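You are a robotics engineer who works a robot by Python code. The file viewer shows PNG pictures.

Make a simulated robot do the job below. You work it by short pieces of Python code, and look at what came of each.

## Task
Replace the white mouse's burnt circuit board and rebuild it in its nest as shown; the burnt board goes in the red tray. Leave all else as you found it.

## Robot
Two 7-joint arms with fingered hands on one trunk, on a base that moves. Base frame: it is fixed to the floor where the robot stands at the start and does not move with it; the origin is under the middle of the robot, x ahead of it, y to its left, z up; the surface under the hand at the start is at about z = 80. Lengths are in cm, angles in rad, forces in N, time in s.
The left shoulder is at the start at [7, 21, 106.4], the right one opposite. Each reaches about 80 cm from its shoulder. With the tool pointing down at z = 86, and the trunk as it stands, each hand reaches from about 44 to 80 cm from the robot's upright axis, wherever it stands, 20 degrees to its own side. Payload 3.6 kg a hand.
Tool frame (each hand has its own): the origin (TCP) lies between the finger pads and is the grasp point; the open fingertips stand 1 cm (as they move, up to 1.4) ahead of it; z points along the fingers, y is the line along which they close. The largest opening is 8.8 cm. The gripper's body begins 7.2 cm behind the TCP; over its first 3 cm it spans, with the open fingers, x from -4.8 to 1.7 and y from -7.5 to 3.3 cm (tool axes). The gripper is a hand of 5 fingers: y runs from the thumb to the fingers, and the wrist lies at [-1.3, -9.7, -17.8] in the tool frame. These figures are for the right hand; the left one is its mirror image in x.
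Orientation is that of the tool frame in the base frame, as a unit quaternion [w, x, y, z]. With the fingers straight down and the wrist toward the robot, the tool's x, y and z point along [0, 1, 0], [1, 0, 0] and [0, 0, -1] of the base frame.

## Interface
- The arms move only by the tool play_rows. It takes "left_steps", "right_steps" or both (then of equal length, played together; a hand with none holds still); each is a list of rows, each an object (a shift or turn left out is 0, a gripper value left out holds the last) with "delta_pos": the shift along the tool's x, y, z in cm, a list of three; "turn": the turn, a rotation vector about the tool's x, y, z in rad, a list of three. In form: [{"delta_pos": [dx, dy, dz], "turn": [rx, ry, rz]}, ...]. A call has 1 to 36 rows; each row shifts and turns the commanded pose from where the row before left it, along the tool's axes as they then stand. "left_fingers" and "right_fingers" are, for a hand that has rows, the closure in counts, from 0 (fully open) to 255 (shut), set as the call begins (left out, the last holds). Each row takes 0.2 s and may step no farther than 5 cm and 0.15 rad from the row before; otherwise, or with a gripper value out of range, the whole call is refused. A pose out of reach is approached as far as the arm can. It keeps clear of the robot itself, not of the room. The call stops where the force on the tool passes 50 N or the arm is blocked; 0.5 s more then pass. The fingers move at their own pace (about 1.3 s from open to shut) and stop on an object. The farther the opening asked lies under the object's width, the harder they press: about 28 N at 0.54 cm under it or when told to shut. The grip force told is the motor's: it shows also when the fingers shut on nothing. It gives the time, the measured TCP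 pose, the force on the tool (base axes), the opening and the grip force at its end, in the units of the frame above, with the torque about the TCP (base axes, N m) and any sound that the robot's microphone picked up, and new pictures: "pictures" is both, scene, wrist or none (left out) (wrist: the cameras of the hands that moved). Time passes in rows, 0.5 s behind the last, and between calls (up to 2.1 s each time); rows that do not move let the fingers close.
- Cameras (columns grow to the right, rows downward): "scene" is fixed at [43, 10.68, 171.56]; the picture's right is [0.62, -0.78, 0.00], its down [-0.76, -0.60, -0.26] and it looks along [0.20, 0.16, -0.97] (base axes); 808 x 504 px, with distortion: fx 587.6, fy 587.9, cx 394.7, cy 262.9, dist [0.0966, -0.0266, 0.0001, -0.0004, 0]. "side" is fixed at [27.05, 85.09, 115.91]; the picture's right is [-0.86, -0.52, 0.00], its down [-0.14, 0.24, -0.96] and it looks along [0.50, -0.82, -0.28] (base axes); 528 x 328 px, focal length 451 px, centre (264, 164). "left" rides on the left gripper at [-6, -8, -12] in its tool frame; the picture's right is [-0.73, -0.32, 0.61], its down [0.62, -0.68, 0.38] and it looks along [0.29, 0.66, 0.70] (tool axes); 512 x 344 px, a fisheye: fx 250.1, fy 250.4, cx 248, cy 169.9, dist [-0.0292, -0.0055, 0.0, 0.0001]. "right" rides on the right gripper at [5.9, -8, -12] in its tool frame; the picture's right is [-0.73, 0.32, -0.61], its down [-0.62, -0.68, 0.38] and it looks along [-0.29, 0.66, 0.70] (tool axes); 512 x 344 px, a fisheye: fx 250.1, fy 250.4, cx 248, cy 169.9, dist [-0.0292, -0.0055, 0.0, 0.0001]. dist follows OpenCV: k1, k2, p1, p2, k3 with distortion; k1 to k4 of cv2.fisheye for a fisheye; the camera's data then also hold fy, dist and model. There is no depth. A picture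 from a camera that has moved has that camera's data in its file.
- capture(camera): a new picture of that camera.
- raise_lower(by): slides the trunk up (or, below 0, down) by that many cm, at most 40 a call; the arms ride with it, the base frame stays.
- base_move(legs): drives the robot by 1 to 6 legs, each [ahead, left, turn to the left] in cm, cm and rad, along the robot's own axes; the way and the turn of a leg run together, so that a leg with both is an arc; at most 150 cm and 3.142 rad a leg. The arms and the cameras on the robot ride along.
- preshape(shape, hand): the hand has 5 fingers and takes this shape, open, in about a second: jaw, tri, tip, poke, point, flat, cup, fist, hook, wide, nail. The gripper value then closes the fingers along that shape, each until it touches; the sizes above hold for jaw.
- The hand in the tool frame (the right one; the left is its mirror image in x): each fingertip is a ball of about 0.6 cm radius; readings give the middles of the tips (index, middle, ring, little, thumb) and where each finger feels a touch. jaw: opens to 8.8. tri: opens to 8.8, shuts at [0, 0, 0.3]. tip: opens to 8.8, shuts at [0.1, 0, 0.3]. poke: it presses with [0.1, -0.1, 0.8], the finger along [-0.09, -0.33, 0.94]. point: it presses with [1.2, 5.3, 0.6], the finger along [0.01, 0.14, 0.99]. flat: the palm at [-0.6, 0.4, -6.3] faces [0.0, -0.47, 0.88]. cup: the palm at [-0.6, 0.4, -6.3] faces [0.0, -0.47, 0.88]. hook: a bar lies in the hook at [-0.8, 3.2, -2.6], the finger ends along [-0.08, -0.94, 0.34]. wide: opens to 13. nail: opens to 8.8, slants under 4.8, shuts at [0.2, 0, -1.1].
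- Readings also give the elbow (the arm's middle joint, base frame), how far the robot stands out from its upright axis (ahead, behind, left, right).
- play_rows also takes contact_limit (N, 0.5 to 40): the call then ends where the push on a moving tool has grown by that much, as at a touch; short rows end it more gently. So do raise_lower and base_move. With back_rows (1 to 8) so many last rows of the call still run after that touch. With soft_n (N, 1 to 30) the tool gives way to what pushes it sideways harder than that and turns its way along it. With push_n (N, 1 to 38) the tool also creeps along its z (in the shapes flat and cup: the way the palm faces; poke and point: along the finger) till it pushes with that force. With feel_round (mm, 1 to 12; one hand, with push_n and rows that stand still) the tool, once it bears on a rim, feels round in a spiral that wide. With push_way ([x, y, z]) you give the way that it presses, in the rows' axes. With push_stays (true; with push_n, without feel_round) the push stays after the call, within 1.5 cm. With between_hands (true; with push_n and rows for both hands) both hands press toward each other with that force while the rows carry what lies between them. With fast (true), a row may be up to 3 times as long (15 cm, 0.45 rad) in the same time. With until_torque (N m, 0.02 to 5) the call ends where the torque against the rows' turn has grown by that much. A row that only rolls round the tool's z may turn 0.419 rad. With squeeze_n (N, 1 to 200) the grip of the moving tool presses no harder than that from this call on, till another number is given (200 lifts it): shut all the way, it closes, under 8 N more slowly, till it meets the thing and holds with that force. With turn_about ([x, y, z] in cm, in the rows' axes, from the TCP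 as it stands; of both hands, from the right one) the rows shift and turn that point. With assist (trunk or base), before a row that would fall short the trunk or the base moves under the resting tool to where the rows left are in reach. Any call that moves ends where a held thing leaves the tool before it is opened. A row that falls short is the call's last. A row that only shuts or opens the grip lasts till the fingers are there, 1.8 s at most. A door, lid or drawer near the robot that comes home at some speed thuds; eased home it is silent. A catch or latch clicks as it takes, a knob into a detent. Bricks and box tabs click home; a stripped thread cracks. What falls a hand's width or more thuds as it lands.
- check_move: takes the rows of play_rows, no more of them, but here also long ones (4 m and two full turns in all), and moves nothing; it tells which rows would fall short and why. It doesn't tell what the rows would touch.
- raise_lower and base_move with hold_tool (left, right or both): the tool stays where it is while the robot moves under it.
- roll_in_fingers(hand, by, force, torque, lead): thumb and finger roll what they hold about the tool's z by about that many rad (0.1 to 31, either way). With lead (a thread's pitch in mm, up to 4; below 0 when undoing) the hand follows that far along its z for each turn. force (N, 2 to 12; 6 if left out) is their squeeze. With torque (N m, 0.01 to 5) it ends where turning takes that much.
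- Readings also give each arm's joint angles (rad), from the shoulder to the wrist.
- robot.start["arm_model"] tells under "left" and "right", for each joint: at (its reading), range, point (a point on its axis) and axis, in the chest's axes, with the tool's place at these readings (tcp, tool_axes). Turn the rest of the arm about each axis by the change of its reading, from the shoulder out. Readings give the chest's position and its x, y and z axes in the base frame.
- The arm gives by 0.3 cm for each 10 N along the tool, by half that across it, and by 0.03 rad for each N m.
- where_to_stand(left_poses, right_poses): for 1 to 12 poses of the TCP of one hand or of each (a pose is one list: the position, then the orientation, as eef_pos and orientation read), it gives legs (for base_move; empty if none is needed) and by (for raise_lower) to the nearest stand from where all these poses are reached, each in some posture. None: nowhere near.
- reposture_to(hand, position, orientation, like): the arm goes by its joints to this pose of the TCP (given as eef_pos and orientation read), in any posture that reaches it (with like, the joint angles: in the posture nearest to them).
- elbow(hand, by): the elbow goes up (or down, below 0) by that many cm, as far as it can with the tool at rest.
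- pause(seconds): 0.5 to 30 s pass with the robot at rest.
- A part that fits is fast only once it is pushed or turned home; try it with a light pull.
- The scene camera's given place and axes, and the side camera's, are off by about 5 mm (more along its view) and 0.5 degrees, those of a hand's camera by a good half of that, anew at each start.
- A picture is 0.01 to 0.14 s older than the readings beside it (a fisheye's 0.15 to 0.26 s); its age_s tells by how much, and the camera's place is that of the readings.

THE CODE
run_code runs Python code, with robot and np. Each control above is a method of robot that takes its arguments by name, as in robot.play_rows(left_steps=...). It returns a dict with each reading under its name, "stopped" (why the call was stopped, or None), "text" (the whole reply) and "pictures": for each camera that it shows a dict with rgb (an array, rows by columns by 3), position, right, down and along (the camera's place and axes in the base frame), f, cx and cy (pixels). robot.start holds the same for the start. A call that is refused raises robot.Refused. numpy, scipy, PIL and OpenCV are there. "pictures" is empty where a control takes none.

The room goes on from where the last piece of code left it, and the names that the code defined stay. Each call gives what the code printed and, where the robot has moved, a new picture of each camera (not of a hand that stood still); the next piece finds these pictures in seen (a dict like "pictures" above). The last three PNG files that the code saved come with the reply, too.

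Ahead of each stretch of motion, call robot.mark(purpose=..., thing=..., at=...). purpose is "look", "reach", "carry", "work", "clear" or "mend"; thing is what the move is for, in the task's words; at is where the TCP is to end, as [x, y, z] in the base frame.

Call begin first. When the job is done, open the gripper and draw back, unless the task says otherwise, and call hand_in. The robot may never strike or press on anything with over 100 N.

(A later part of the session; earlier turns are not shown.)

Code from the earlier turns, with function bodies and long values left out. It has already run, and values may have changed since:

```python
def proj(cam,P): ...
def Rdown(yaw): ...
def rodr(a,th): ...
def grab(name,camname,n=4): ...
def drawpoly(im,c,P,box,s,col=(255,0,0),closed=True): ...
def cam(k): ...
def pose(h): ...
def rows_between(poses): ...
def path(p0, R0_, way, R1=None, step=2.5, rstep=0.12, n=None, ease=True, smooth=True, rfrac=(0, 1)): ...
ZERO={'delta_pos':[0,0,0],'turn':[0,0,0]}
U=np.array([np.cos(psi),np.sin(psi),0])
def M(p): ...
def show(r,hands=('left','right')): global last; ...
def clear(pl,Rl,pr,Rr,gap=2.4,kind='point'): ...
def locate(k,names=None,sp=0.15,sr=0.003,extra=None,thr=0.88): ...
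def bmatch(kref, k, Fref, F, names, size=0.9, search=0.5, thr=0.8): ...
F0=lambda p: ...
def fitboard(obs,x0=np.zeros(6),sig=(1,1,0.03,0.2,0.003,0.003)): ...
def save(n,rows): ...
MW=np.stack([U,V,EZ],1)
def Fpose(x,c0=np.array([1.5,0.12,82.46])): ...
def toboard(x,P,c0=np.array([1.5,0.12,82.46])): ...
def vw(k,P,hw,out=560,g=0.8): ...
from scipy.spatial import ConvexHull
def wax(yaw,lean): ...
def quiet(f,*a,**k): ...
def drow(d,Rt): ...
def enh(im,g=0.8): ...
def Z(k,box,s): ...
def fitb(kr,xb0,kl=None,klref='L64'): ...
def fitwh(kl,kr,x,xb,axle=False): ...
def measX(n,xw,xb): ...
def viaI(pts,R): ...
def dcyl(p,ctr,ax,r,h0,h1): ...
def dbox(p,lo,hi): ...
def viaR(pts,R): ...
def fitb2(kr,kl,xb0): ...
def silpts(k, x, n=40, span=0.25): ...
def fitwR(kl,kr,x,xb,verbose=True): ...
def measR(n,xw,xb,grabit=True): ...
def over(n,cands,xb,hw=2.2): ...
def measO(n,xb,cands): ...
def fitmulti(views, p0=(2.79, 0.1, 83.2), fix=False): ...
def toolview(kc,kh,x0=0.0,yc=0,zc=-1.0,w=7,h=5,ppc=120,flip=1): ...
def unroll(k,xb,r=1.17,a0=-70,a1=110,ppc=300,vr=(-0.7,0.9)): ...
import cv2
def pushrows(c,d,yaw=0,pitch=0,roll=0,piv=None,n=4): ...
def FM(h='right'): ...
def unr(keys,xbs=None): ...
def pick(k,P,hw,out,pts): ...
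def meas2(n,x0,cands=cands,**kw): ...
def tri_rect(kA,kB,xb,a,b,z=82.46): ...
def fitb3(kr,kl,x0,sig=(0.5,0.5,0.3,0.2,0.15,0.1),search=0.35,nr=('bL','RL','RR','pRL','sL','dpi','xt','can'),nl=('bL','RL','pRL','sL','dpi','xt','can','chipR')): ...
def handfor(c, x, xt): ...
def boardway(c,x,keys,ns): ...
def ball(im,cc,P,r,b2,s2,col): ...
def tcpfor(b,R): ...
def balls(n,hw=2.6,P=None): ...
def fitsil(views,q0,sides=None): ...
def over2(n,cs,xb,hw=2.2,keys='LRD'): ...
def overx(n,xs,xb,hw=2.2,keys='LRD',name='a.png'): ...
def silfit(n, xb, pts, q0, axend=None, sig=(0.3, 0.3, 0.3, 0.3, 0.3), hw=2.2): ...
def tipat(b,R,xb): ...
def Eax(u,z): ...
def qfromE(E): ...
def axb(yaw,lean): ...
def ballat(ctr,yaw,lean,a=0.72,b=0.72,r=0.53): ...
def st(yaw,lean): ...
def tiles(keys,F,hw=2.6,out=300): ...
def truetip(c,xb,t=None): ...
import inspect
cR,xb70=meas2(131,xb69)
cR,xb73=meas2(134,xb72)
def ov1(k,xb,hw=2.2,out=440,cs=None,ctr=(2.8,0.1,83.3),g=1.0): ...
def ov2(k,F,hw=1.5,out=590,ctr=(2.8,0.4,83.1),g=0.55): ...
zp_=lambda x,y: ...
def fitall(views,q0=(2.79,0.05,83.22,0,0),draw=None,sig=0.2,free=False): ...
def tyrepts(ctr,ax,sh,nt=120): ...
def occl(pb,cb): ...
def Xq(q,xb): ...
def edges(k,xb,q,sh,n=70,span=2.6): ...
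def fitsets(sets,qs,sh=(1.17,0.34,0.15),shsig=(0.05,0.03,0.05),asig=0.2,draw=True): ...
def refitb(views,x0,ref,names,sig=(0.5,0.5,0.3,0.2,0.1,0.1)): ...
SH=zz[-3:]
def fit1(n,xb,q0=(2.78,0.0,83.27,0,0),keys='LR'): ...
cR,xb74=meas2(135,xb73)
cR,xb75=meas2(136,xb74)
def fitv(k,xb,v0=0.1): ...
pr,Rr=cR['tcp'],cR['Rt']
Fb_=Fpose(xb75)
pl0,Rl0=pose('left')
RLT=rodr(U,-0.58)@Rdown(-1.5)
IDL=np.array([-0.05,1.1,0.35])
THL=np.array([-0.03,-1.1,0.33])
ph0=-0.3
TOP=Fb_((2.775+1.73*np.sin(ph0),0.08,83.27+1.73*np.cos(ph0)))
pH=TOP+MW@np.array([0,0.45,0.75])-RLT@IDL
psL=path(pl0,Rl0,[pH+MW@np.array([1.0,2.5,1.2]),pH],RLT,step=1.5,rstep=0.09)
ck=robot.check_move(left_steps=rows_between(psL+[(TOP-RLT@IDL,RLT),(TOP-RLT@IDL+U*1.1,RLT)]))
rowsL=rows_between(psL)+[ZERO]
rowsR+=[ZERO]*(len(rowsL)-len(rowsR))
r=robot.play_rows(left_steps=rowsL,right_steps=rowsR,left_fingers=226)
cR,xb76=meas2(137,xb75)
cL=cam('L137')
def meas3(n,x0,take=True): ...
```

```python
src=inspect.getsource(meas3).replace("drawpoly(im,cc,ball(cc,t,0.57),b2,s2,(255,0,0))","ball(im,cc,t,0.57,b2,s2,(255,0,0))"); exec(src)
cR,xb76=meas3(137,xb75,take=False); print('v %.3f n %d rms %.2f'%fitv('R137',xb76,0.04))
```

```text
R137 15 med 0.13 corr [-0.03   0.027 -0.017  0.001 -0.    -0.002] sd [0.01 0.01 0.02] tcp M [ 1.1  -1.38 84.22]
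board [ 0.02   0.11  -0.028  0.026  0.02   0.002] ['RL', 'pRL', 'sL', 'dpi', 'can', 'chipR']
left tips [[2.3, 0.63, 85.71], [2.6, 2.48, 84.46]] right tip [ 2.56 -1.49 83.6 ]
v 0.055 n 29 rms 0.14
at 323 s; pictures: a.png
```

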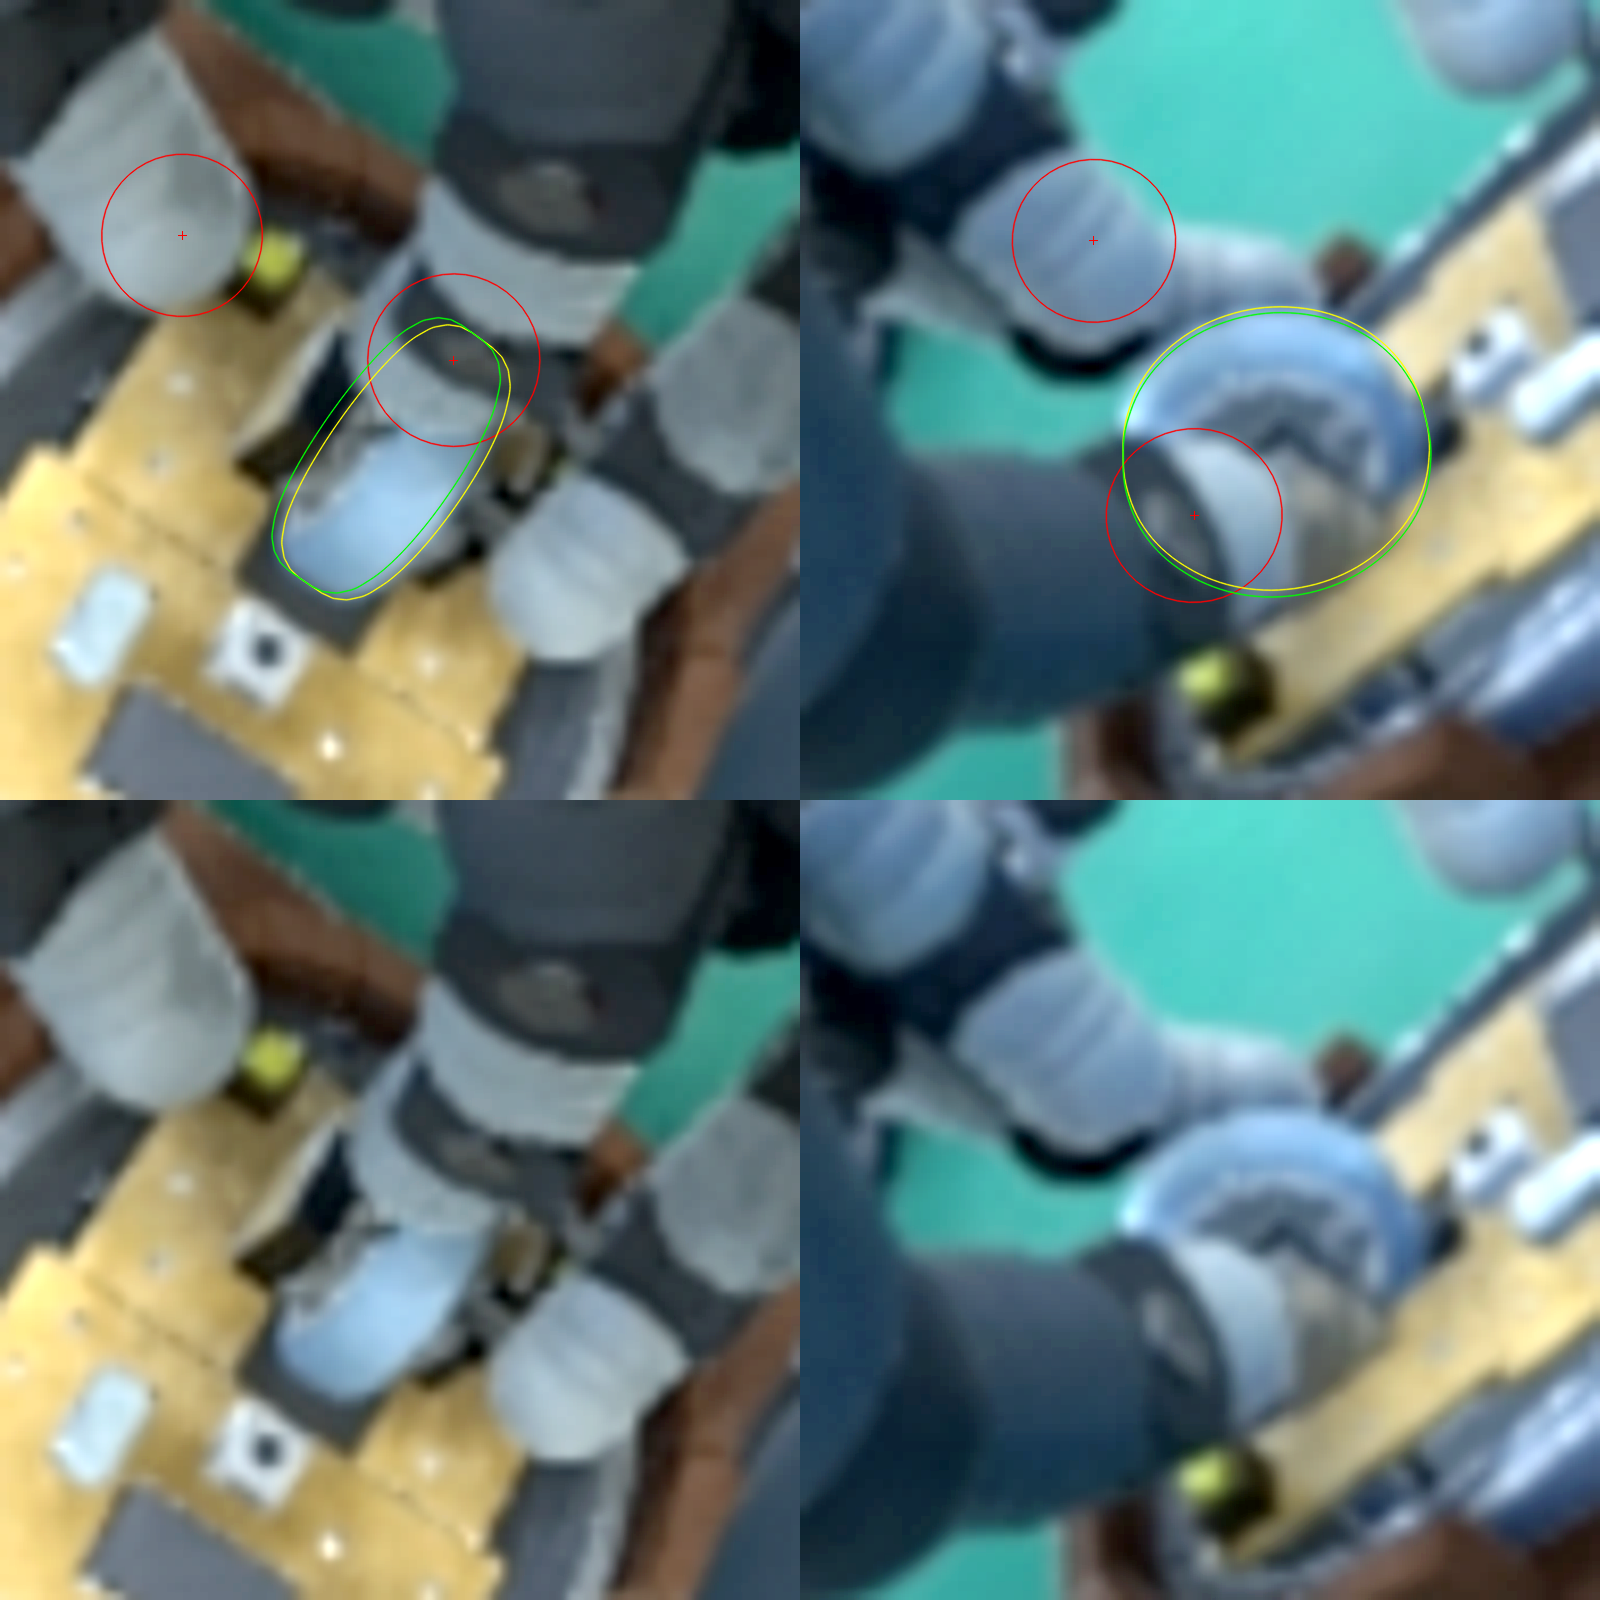

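```python
pl,Rl=pose('left')
w1=pl+MW@np.array([0,-0.55,-0.3]); w2=pl+MW@np.array([0,-0.7,-0.65]); w3=pl+MW@np.array([0,-0.7,-1.3])
ps=[(pl,Rl),((pl+w1)/2,Rl),(w1,Rl),(w2,Rl)]+[(w2+(w3-w2)*t,Rl) for t in (1/3,2/3,1)]
robot.mark(purpose="work",thing="scroll wheel (press on its tyre)",at=[float(a) for a in w3])
r=robot.play_rows(left_steps=rows_between(ps)+[ZERO]*2,contact_limit=8,squeeze_n=30); show(r); FM(); FM('left')
cR,xb77=meas3(138,xb76); print('v %.3f n %d rms %.2f'%fitv('R138',xb77,0.04))
```

```text
t 325.4 stopped: stopped in row 8 (left hand): the force on the tool changed by as much as was asked; the commanded pose now lies on the row's line, as far along as the tool got
  left [58.42, 20.67, 84.48] M [ 2.57  1.55 84.48] [0.286, 0.957, 0.034, 0.026] F [-1.9, -1.5, 3.7] T [-0.05, -0.04, 0.01] gap 1.05 grip 0.1 q [0.649, 1.237, -1.271, 2.115, 2.499, -0.309, -1.632]
  right [57.31, 17.57, 84.24] M [ 1.1  -1.39 84.24] [-0.07, 0.667, 0.741, -0.023] F [-4.8, -7.7, 1.9] T [0.0, -0.02, -0.07] gap 2.15 grip 0.2 q [1.613, 0.133, -2.0, 2.033, -2.295, 1.18, -1.302]
  | left_mean force: [-1.85, 1.69, 8.2]
  | left_touch: [[0.1, 1.13, 0.65], -, -, -, -]
  | right_mean force: [-3.89, -13.29, 6.83]
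  | right_touch: [[0.28, 1.75, 0.72], -, -, -, -]
  | stopped in row 8 (left hand): the force on the tool changed by as much as was asked; the commanded pose now lies on the row's line, as far along as the tool got
F(M) [-5.7 -7.1  1.9] T(M) [-0.002 -0.02  -0.07 ]
F(M) [-2.1 -1.3  3.7] T(M) [-0.054 -0.034  0.01 ]
R138 14 med 0.13 corr [-0.031  0.059 -0.149  0.     0.002 -0.   ] sd [0.01 0.02 0.02] tcp M [ 1.01 -1.39 84.22]
board [ 0.012  0.106 -0.055  0.023  0.015  0.015] ['RL', 'pRL', 'sL', 'dpi', 'can', 'chipR']
left tips [[2.51, 0.22, 84.98], [2.65, 2.17, 83.6]] right tip [ 2.59 -1.46 83.63]
v 0.047 n 23 rms 0.28
at 325 s; pictures: scene, left, side, a.png
```

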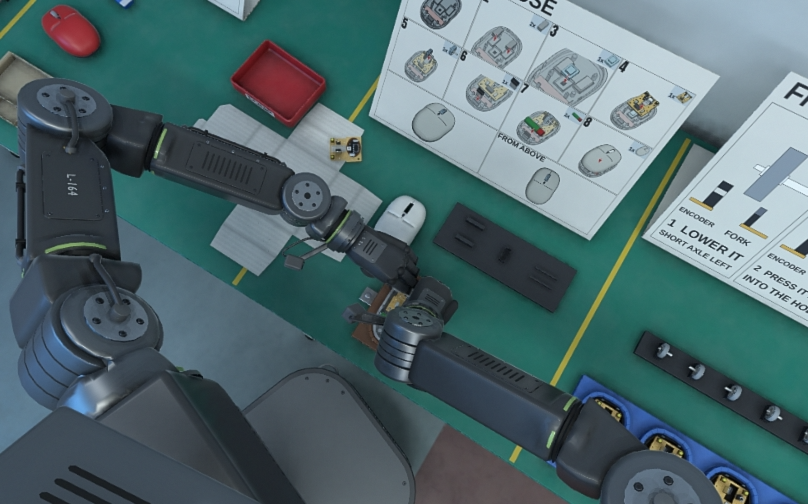

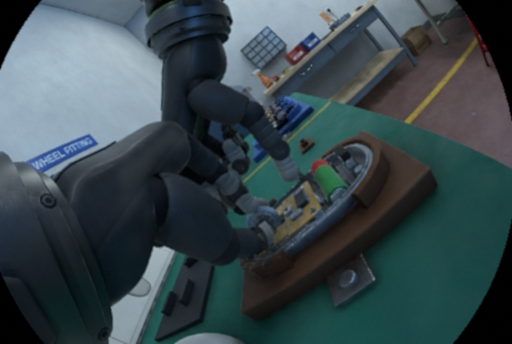

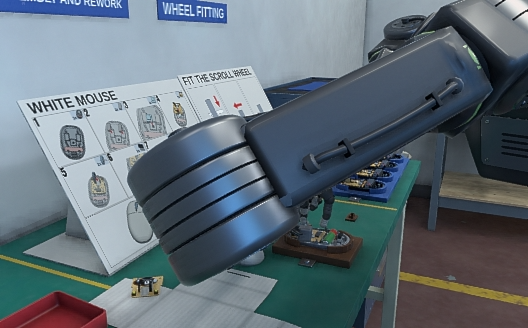

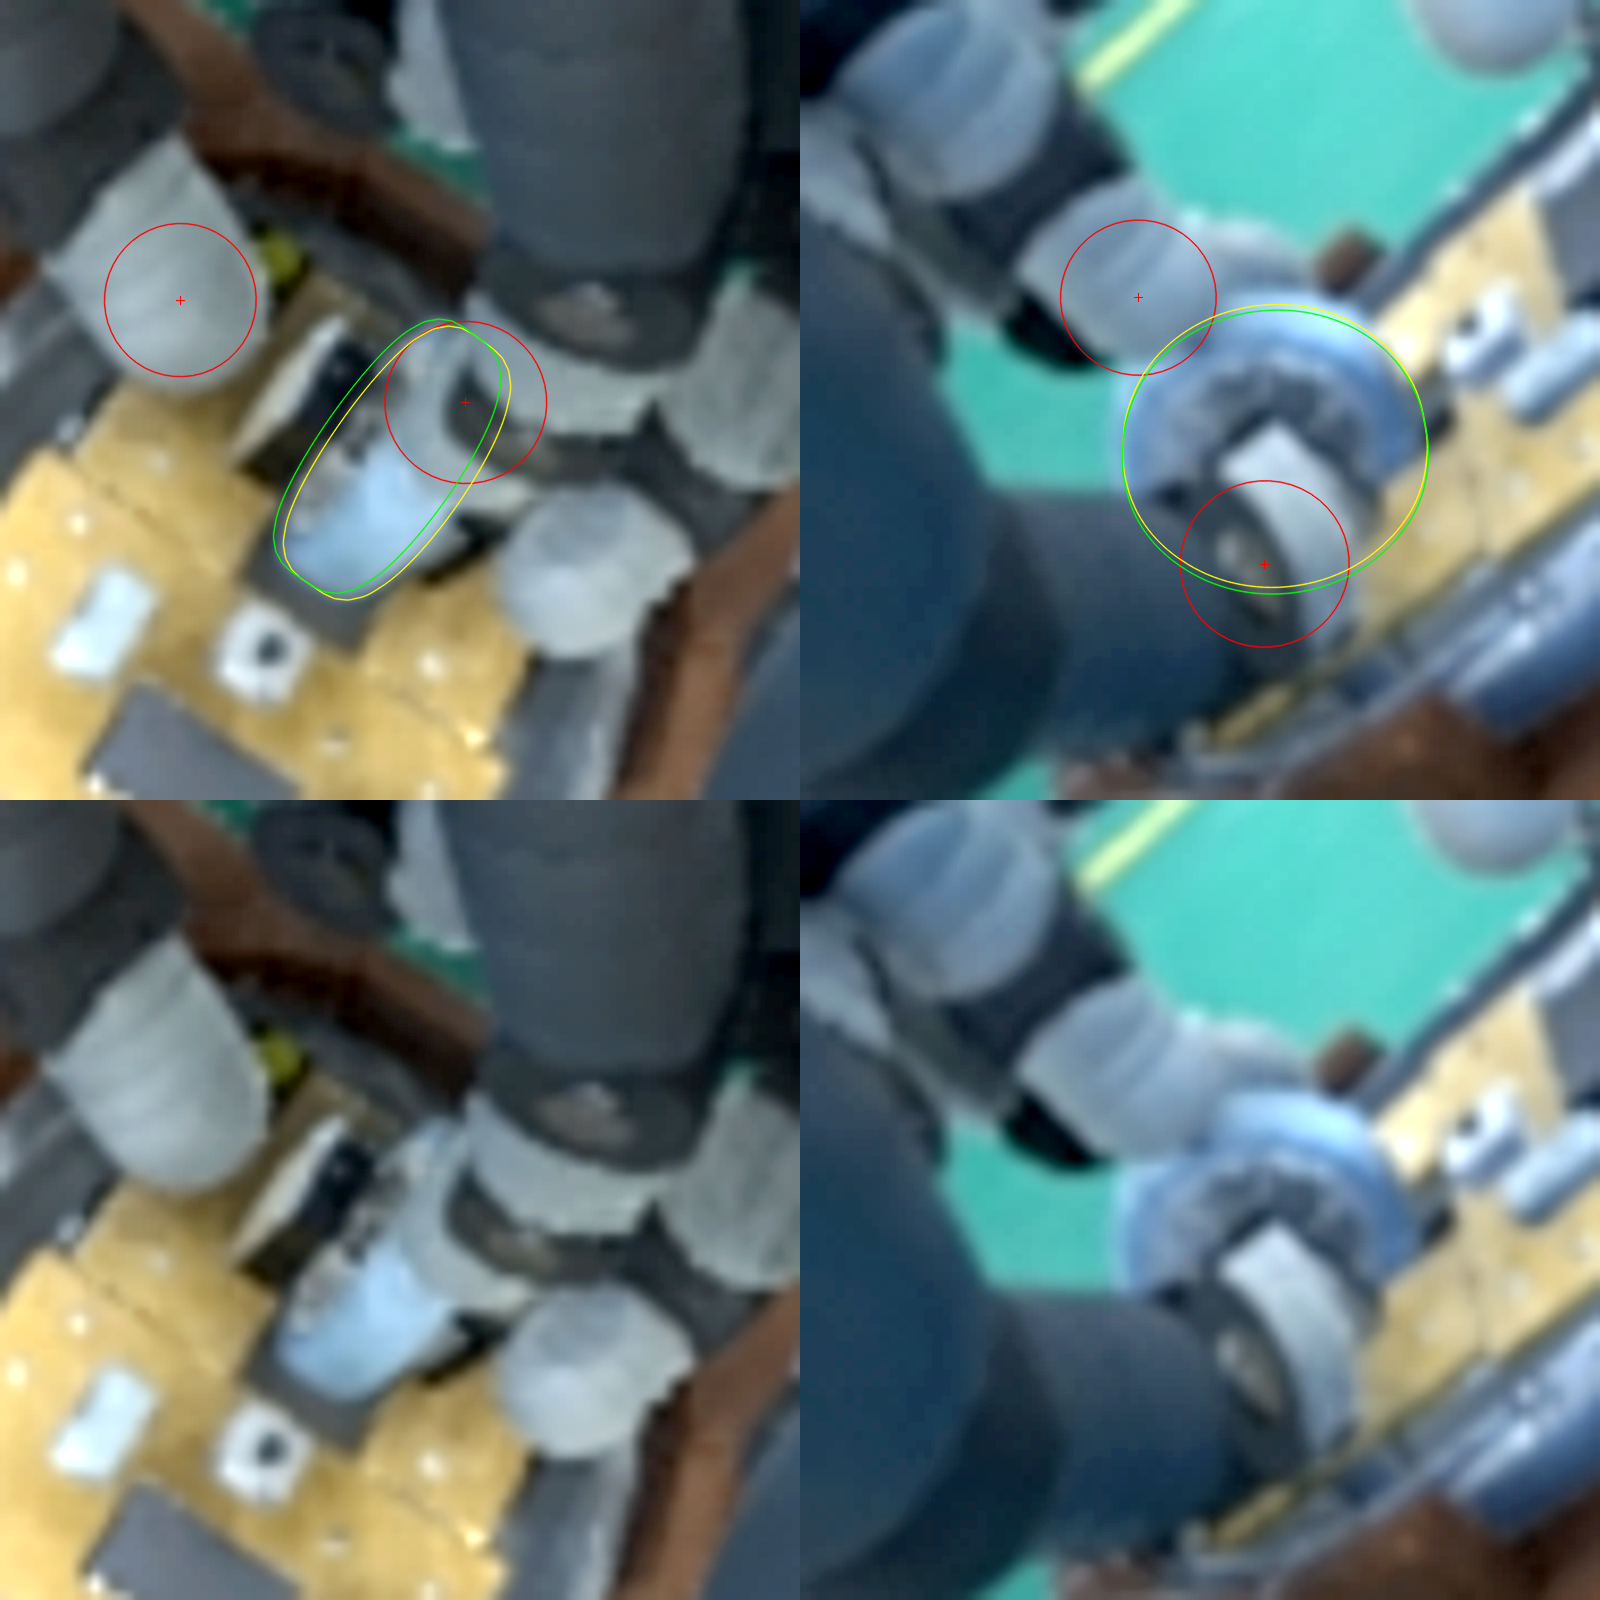

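```python
pl,Rl=pose('left')
dL=[np.array([0,-0.05,-0.13]),np.array([0,-0.05,-0.13])]
us=-0.26+np.linspace(0,1.0,7); zs=np.sqrt(1.73**2-us**2)
dL+=[np.array([du,0,dz]) for du,dz in zip(np.diff(us),np.diff(zs))]
rowsL=[drow(MW@d,Rl) for d in dL]+[ZERO]*2
rowsR=pushrows(cR,(0,0.4,-0.1),n=2); rowsR+=[ZERO]*(len(rowsL)-2)
robot.mark(purpose="work",thing="scroll wheel (roll it while pressing it left)",at=[float(a) for a in pl+MW@np.sum(dL,0)])
r=robot.play_rows(left_steps=rowsL,right_steps=rowsR); show(r); FM(); FM('left')
cR,xb78=meas3(139,xb77); print('v %.3f n %d rms %.2f'%fitv('R139',xb78,0.04))
```

```text
t 328.0 stopped: None
  left [59.08, 20.47, 84.4] M [ 3.21  1.28 84.4 ] [0.288, 0.957, 0.035, 0.023] F [-8.8, 0.8, 11.0] T [-0.11, 0.12, 0.14] gap 1.09 grip 0.0 q [0.649, 1.218, -1.255, 2.077, 2.505, -0.335, -1.627]
  right [57.16, 17.64, 84.23] M [ 0.96 -1.3  84.23] [-0.068, 0.669, 0.74, -0.022] F [-1.2, -11.8, 5.2] T [-0.1, -0.11, -0.21] gap 1.98 grip 0.0 q [1.611, 0.124, -2.0, 2.023, -2.295, 1.185, -1.299]
  | left_mean force: [-6.81, -0.11, 11.25]
  | left_touch: [[-0.1, 0.83, 0.54], -, -, -, [0.02, -1.52, 0.68]]
  | right_mean force: [-1.94, -11.82, 6.68]
  | right_touch: [[0.2, 1.85, 0.65], -, -, -, -]
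F(M) [ -2.6 -11.6   5.2] T(M) [-0.112 -0.097 -0.21 ]
F(M) [-8.6  1.8 11. ] T(M) [-0.095  0.132  0.14 ]
R139 15 med 0.18 corr [ 0.126  0.081 -0.085  0.001  0.001 -0.   ] sd [0.01 0.02 0.02] tcp M [ 1.03 -1.3  84.27]
board [ 0.018  0.11  -0.055  0.025  0.019  0.009] ['RL', 'pRL', 'sL', 'dpi', 'can', 'chipR']
left tips [[3.11, 0.21, 84.85], [2.9, 2.09, 83.66]] right tip [ 2.61 -1.38 83.7 ]
v 0.059 n 30 rms 0.21
at 328 s; pictures: scene, left, side, a.png
```

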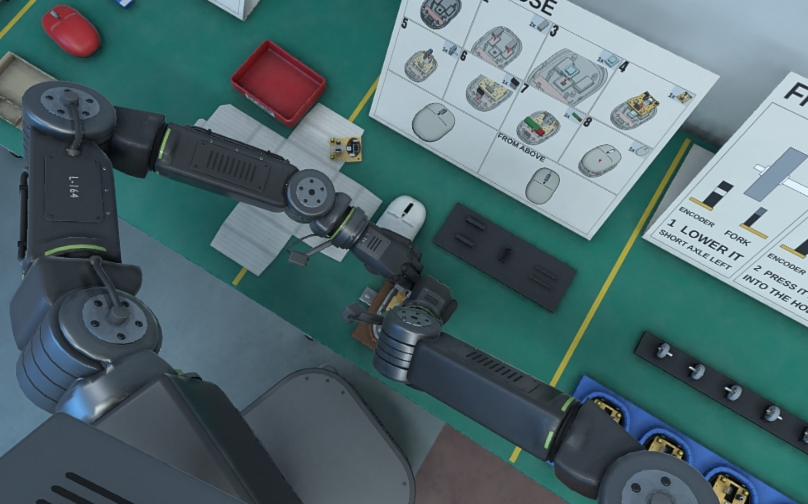

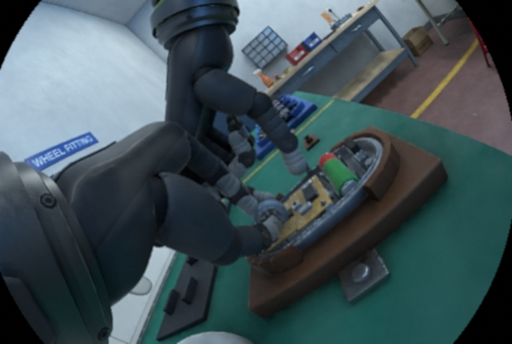

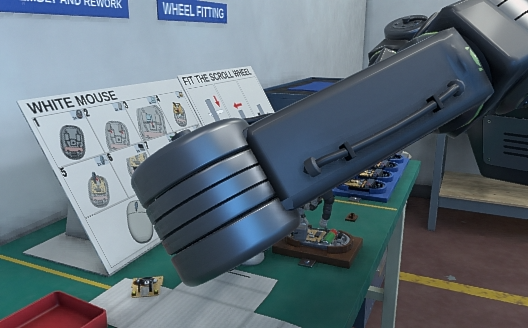

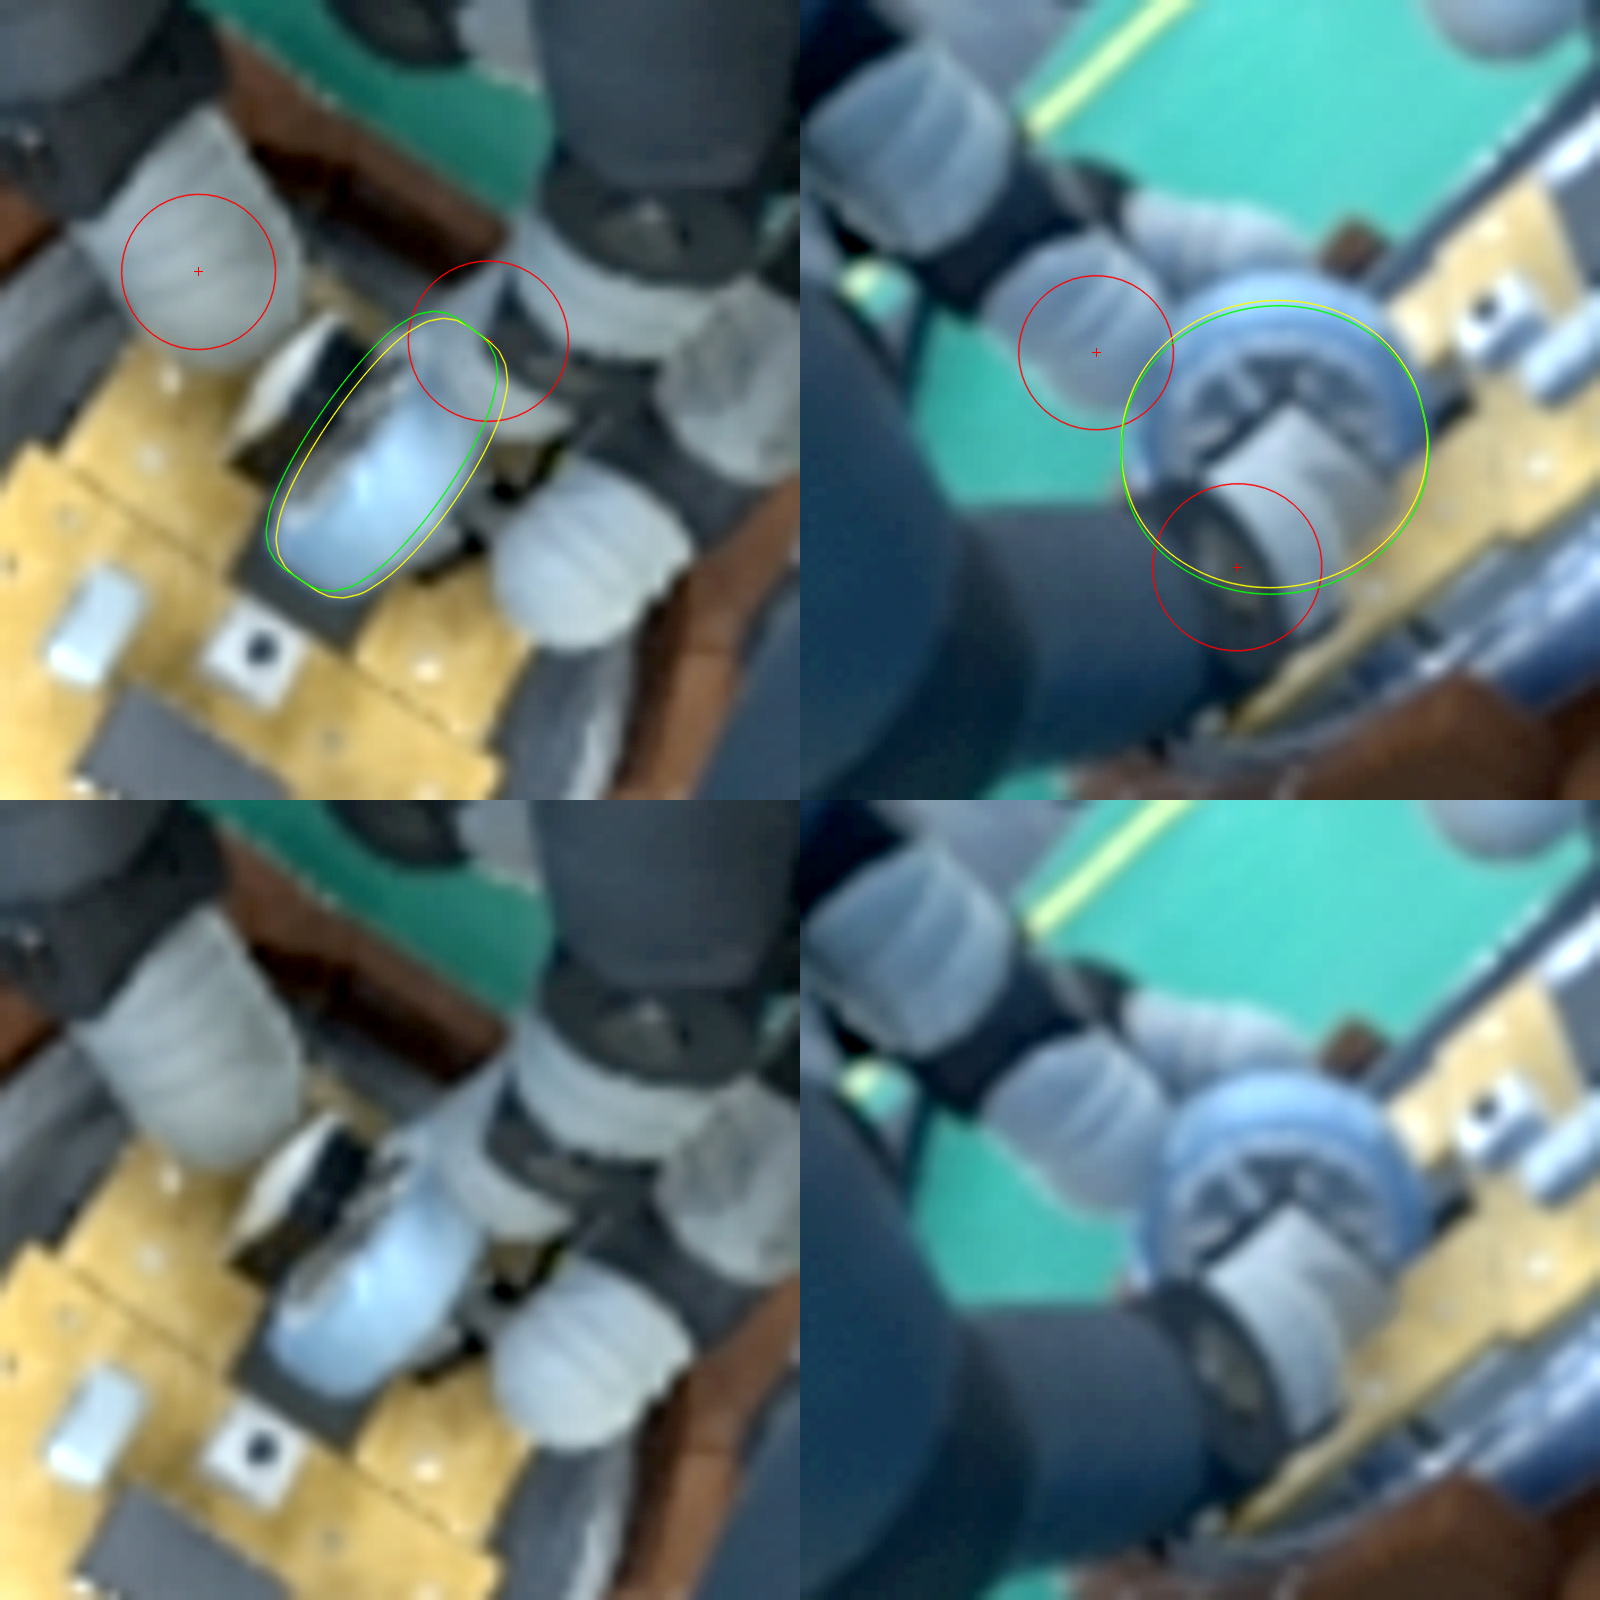

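```python
for k,x_ in (('R131',xb70),('R134',xb73),('R135',xb74),('R136',xb75)): print(k,'v %.3f n %d rms %.2f'%fitv(k,x_,0.04))
for i in range(6,45):
    w=globals().get('xw%d'%i); b=globals().get('xb%d'%i)
    if w is None or b is None: continue
    try:
        w=np.array(w); c=toboard(b,w[:3]) if w[0]>20 else w[:3]; yaw=w[3]-0.12-b[3] if w[0]>20 else w[3]; ax=wax(yaw,w[4])
        print(i,c.round(2),'yaw %.2f lean %.2f'%(yaw,w[4]),'stub',(c+0.755*ax).round(2),'xb',np.round(b,2))
    except Exception as e: print(i,e)
T_=[]
for n in range(63,102):
    k='R%d'%n; cc,b2,s2,im=vw(k,F0((2.8,0,83.5)),2.0,255,0.85); im=np.ascontiguousarray(enh(im,0.9))[:254,:254].copy(); cv2.putText(im,k,(5,20),0,0.7,(255,255,0),2); T_.append(im)
while len(T_)%7: T_.append(np.zeros_like(T_[0]))
save('a.png',[T_[i:i+7] for i in range(0,len(T_),7)])
```

```text
R131 v 0.022 n 51 rms 0.22
R134 v 0.034 n 51 rms 0.19
R135 v 0.040 n 50 rms 0.24
R136 v 0.054 n 47 rms 0.30
6 [ 2.77 -0.15 83.3 ] yaw 0.05 lean 0.06 stub [ 2.74  0.6  83.34] xb [-0.01  0.    0.1  -0.01  0.01  0.05]
7 [ 2.79 -0.31 83.35] yaw -0.03 lean -0.03 stub [ 2.81  0.44 83.33] xb [-0.02 -0.01  0.05 -0.    0.01  0.02]
8 [ 2.81 -0.23 83.28] yaw -0.04 lean -0.09 stub [ 2.84  0.53 83.22] xb [-0.02 -0.01  0.01  0.   -0.01  0.01]
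9 [ 2.84 -0.13 83.21] yaw -0.09 lean -0.15 stub [ 2.91  0.61 83.1 ] xb [-0.01  0.1  -0.03  0.01 -0.    0.  ]
10 [ 2.84 -0.13 83.21] yaw -0.09 lean -0.15 stub [ 2.91  0.61 83.09] xb [-0.01  0.1  -0.03  0.01  0.    0.  ]
11 [ 2.8  -0.13 83.19] yaw -0.03 lean -0.12 stub [ 2.82  0.62 83.1 ] xb [-0.03  0.07 -0.02  0.01 -0.    0.01]
12 [ 2.79 -0.12 83.28] yaw 0.01 lean 0.01 stub [ 2.78  0.64 83.29] xb [-0.03  0.06 -0.01  0.   -0.01  0.01]
13 [ 2.78  0.06 83.27] yaw 0.02 lean -0.07 stub [ 2.76  0.81 83.21] xb [-0.03  0.07  0.05 -0.   -0.01  0.01]
14 [ 2.8   0.18 83.12] yaw 0.05 lean -0.01 stub [ 2.76  0.94 83.11] xb [-0.04  0.07  0.02  0.   -0.01  0.  ]
15 [ 2.78 -0.04 83.27] yaw 0.00 lean -0.03 stub [ 2.78  0.72 83.25] xb [-0.03  0.07 -0.01  0.01  0.    0.  ]
16 [ 2.76 -0.2  83.22] yaw -0.12 lean -0.17 stub [ 2.85  0.54 83.09] xb [-0.02  0.06  0.01  0.   -0.01  0.02]
17 [ 2.78 -0.15 83.12] yaw -0.01 lean -0.25 stub [ 2.79  0.58 82.94] xb [-0.08  0.06 -0.04  0.01  0.01 -0.01]
18 [ 2.78 -0.19 83.14] yaw 0.00 lean -0.25 stub [ 2.78  0.54 82.95] xb [-0.09  0.09 -0.07  0.02  0.02  0.  ]
19 [ 2.73 -0.16 83.12] yaw -0.02 lean -0.25 stub [ 2.75  0.57 82.93] xb [-0.04  0.05 -0.03  0.   -0.    0.01]
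20 [ 2.79 -0.18 83.2 ] yaw 0.02 lean -0.06 stub [ 2.77  0.57 83.15] xb [-0.03 -0.03  0.01  0.   -0.01  0.01]
21 [ 2.78 -0.11 83.17] yaw 0.02 lean -0.19 stub [ 2.77  0.63 83.02] xb [-0.05  0.07  0.02  0.01 -0.02  0.  ]
22 [ 2.72 -0.01 83.27] yaw 0.03 lean -0.00 stub [ 2.7   0.75 83.27] xb [-0.11  0.06  0.01  0.01 -0.   -0.  ]
23 [ 2.76  0.06 83.21] yaw 0.03 lean -0.00 stub [ 2.74  0.82 83.21] xb [-0.05  0.08  0.02  0.01 -0.01 -0.  ]
24 [ 2.8   0.02 83.2 ] yaw -0.08 lean -0.02 stub [ 2.86  0.77 83.18] xb [-0.02  0.08 -0.01  0.01 -0.    0.  ]
25 [ 2.77  0.03 83.2 ] yaw -0.04 lean -0.01 stub [ 2.8   0.78 83.2 ] xb [-0.01  0.08 -0.01  0.01 -0.   -0.01]
26 [ 2.78  0.12 83.49] yaw -0.08 lean -0.31 stub [ 2.84  0.84 83.26] xb [-0.01 -0.02  0.06  0.    0.03  0.01]
27 [ 2.69  0.07 83.41] yaw -0.17 lean -0.35 stub [ 2.81  0.77 83.15] xb [-0.02 -0.03 -0.    0.   -0.   -0.01]
28 [ 2.84  0.08 83.2 ] yaw 0.00 lean -0.15 stub [ 2.84  0.82 83.09] xb [-0.01 -0.02 -0.01  0.   -0.01 -0.01]
29 [ 2.77 -0.08 83.15] yaw -0.03 lean -0.05 stub [ 2.8   0.68 83.11] xb [ 0.01 -0.   -0.03 -0.   -0.01 -0.01]
30 [ 2.79 -0.11 83.06] yaw -0.03 lean -0.22 stub [ 2.81  0.62 82.89] xb [ 0.    0.04 -0.02  0.   -0.   -0.01]
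31 [ 2.8  -0.13 83.06] yaw -0.04 lean -0.25 stub [ 2.83  0.6  82.87] xb [-0.    0.03 -0.03 -0.01 -0.   -0.01]
32 [ 2.75 -0.16 83.33] yaw 0.01 lean 0.16 stub [ 2.74  0.59 83.44] xb [-0.01  0.06 -0.03  0.   -0.   -0.01]
33 [ 2.75 -0.07 83.23] yaw -0.01 lean 0.00 stub [ 2.76  0.68 83.23] xb [-0.01  0.07 -0.03  0.    0.   -0.01]
34 [ 2.77 -0.05 83.22] yaw 0.02 lean 0.02 stub [ 2.75  0.71 83.24] xb [-0.01  0.09 -0.03  0.01  0.   -0.01]
35 [ 2.79 -0.02 83.23] yaw 0.03 lean 0.03 stub [ 2.77  0.74 83.25] xb [-0.    0.1  -0.03  0.01 -0.   -0.01]
36 [ 2.81 -0.04 83.17] yaw -0.02 lean -0.04 stub [ 2.83  0.72 83.15] xb [-0.01  0.09 -0.03  0.01 -0.   -0.02]
37 [ 2.79  0.03 83.2 ] yaw -0.03 lean -0.02 stub [ 2.81  0.79 83.18] xb [-0.03  0.09 -0.02  0.01 -0.   -0.01]
38 [ 2.76  0.01 83.24] yaw -0.04 lean -0.03 stub [ 2.79  0.77 83.22] xb [-0.04  0.11 -0.03  0.01  0.   -0.  ]
39 [ 2.76 -0.01 83.23] yaw -0.04 lean -0.02 stub [ 2.8   0.75 83.21] xb [-0.03  0.1  -0.03  0.02 -0.   -0.01]
40 [ 2.79  0.03 83.25] yaw -0.04 lean -0.01 stub [ 2.82  0.78 83.24] xb [-0.02  0.12 -0.02  0.02 -0.01 -0.  ]
41 [ 2.66  0.04 83.45] yaw -0.17 lean -0.36 stub [ 2.79  0.73 83.18] xb [-0.03  0.03 -0.02 -0.   -0.   -0.  ]
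42 [ 2.62  0.12 83.63] yaw -0.23 lean -0.40 stub [ 2.78  0.8  83.34] xb [-0.04  0.03 -0.04  0.   -0.    0.  ]
43 [ 2.56  0.15 83.75] yaw -0.16 lean -0.33 stub [ 2.67  0.85 83.51] xb [-0.05  0.03 -0.07 -0.   -0.01  0.01]
44 [ 2.65  0.03 83.46] yaw -0.16 lean -0.15 stub [ 2.76  0.76 83.35] xb [-0.    0.04 -0.08  0.02  0.    0.  ]
at 328 s; pictures: a.png
```

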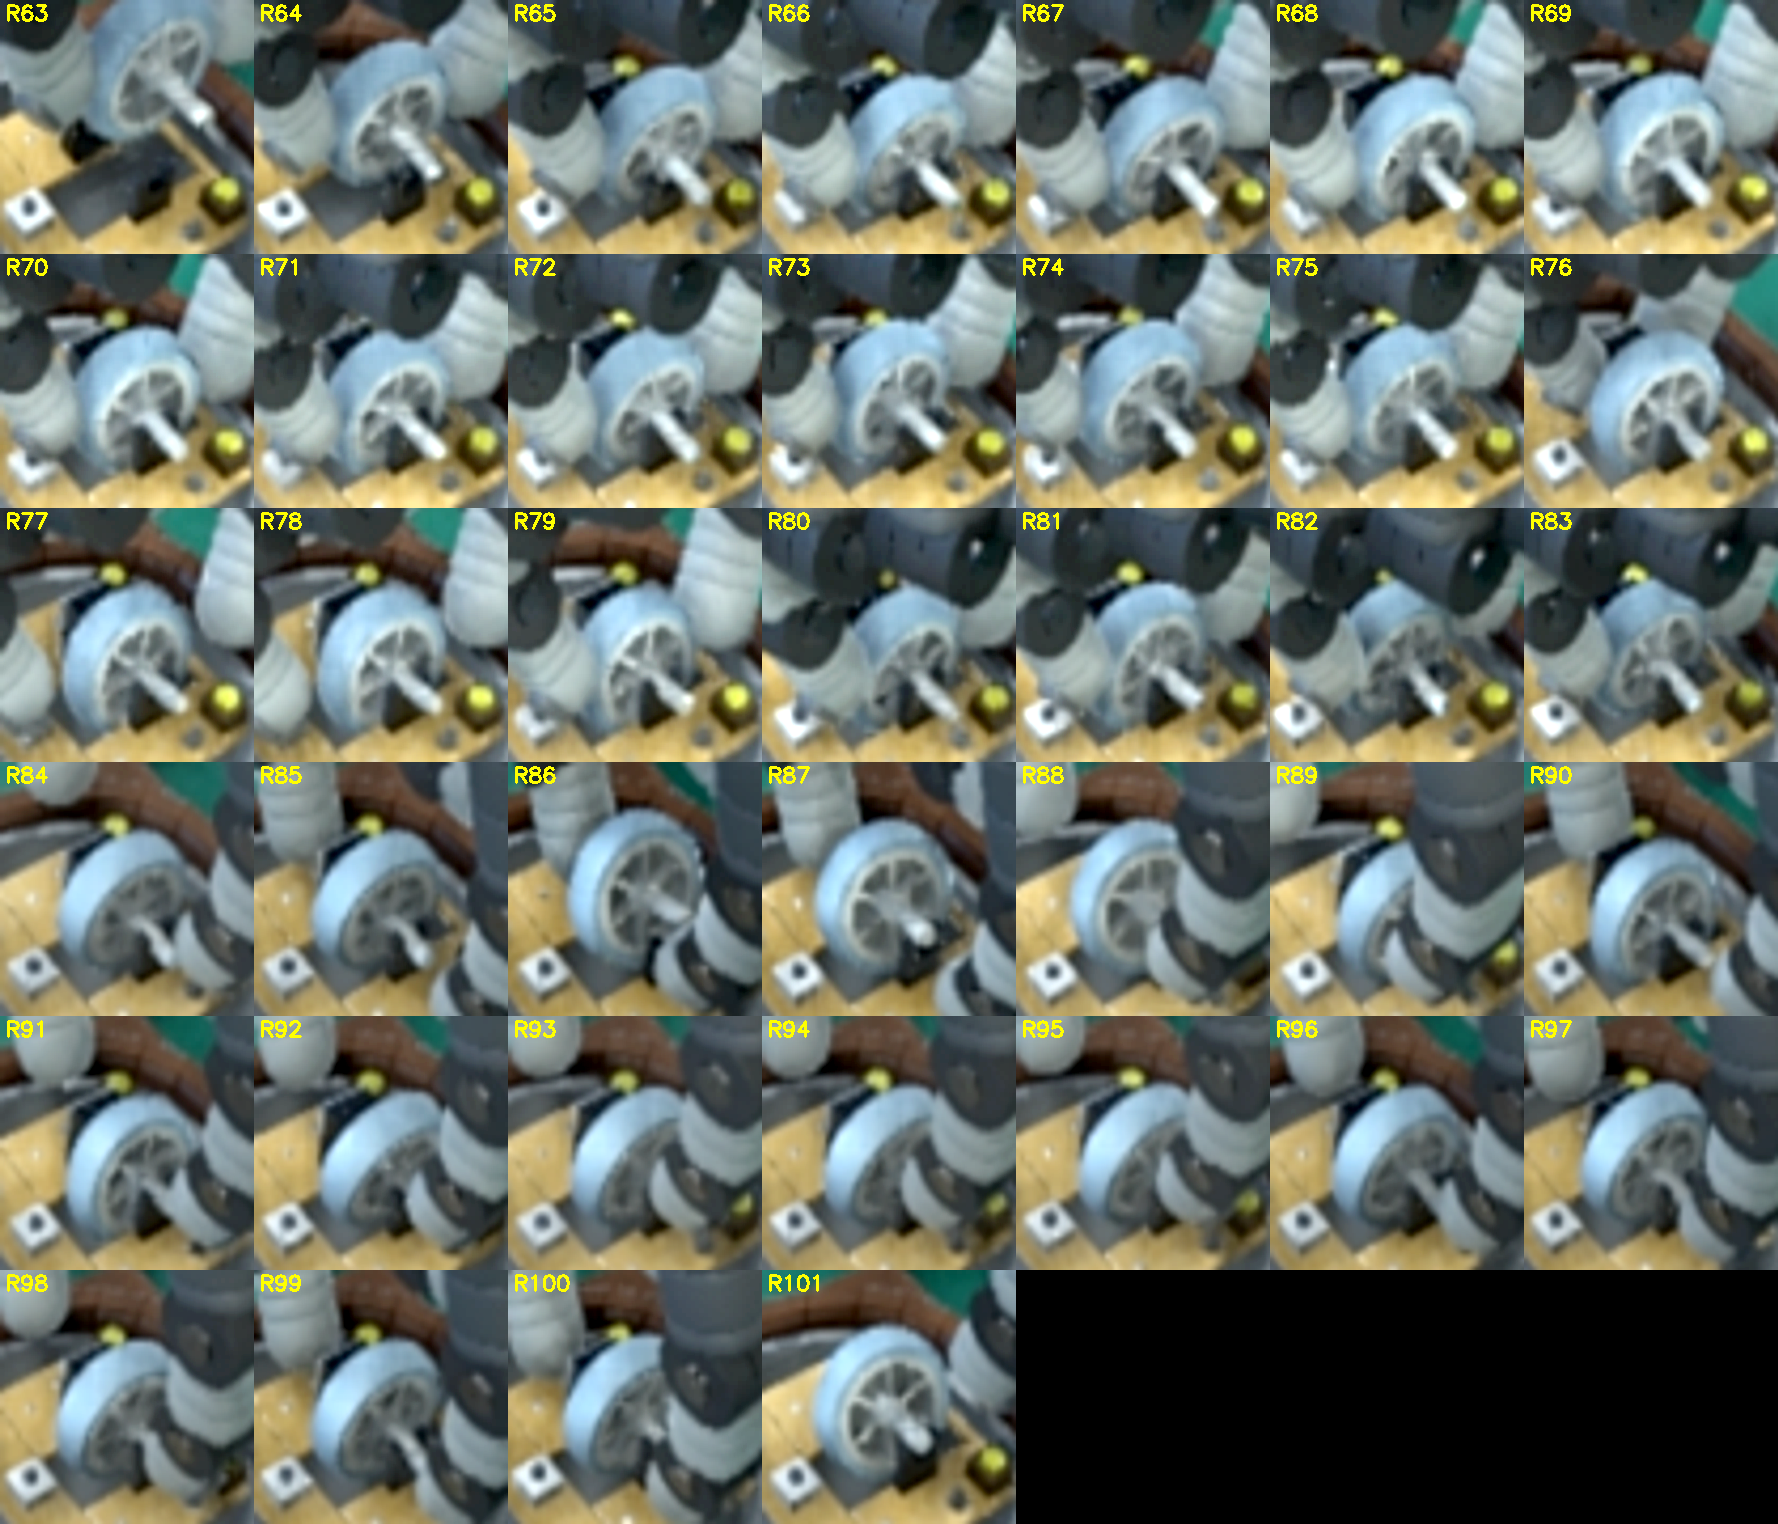

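```python
pl,Rl=pose('left')
rowsR=pushrows(cR,(0,-0.5,0),n=2)+pushrows(cR,(0.03,-0.25,-0.1),n=2)+[ZERO]*2
rowsL=[drow(MW@np.array([-0.12,0,0.04]),Rl)]*3+[ZERO]*3
robot.mark(purpose="work",thing="scroll wheel (set the fingertip on the axle's centre)",at=[float(a) for a in cR['tcp']+MW@np.array([0.03,-0.5,-0.2])])
r=robot.play_rows(left_steps=rowsL,right_steps=rowsR); show(r); FM(); FM('left')
cR,xb79=meas3(140,xb78); print('v %.3f n %d rms %.2f'%fitv('R140',xb79,0.04)); print(truetip(cR,xb79).round(2))
```

```text
t 330.9 stopped: None
  left [58.88, 20.5, 84.35] M [ 3.01  1.33 84.35] [0.29, 0.956, 0.035, 0.021] F [-8.6, -1.9, 10.1] T [-0.16, 0.21, 0.12] gap 0.84 grip 0.1 q [0.644, 1.223, -1.255, 2.093, 2.503, -0.326, -1.625]
  right [57.44, 17.36, 84.02] M [ 1.21 -1.62 84.02] [-0.072, 0.666, 0.742, -0.023] F [-0.2, -0.2, 0.8] T [0.0, -0.02, -0.04] gap 2.04 grip 0.0 q [1.609, 0.14, -2.005, 2.023, -2.3, 1.164, -1.312]
  | left_mean force: [-9.78, -3.51, 9.18]
  | left_touch: [[-0.09, 1.0, 0.6], -, -, -, [0.56, -1.36, 0.84]]
  | right_mean force: [0.07, -0.27, 1.06]
  | right_touch: [[0.37, 1.7, 0.51], -, -, -, -]
F(M) [-0.2 -0.2  0.8] T(M) [-0.002 -0.02  -0.04 ]
F(M) [-8.8 -0.9 10.1] T(M) [-0.134  0.228  0.12 ]
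R140 15 med 0.14 corr [ 0.057  0.11  -0.081  0.    -0.    -0.   ] sd [0.01 0.01 0.02] tcp M [ 1.21 -1.57 84.06]
board [ 0.041  0.118 -0.048  0.02   0.02   0.012] ['RL', 'pRL', 'sL', 'dpi', 'can', 'chipR']
left tips [[2.88, 0.15, 84.7], [3.08, 1.96, 83.5]] right tip [ 2.64 -1.67 83.45]
v 0.039 n 26 rms 0.20
[ 2.72 -1.68 83.43]
at 331 s; pictures: scene, left, side, a.png
```

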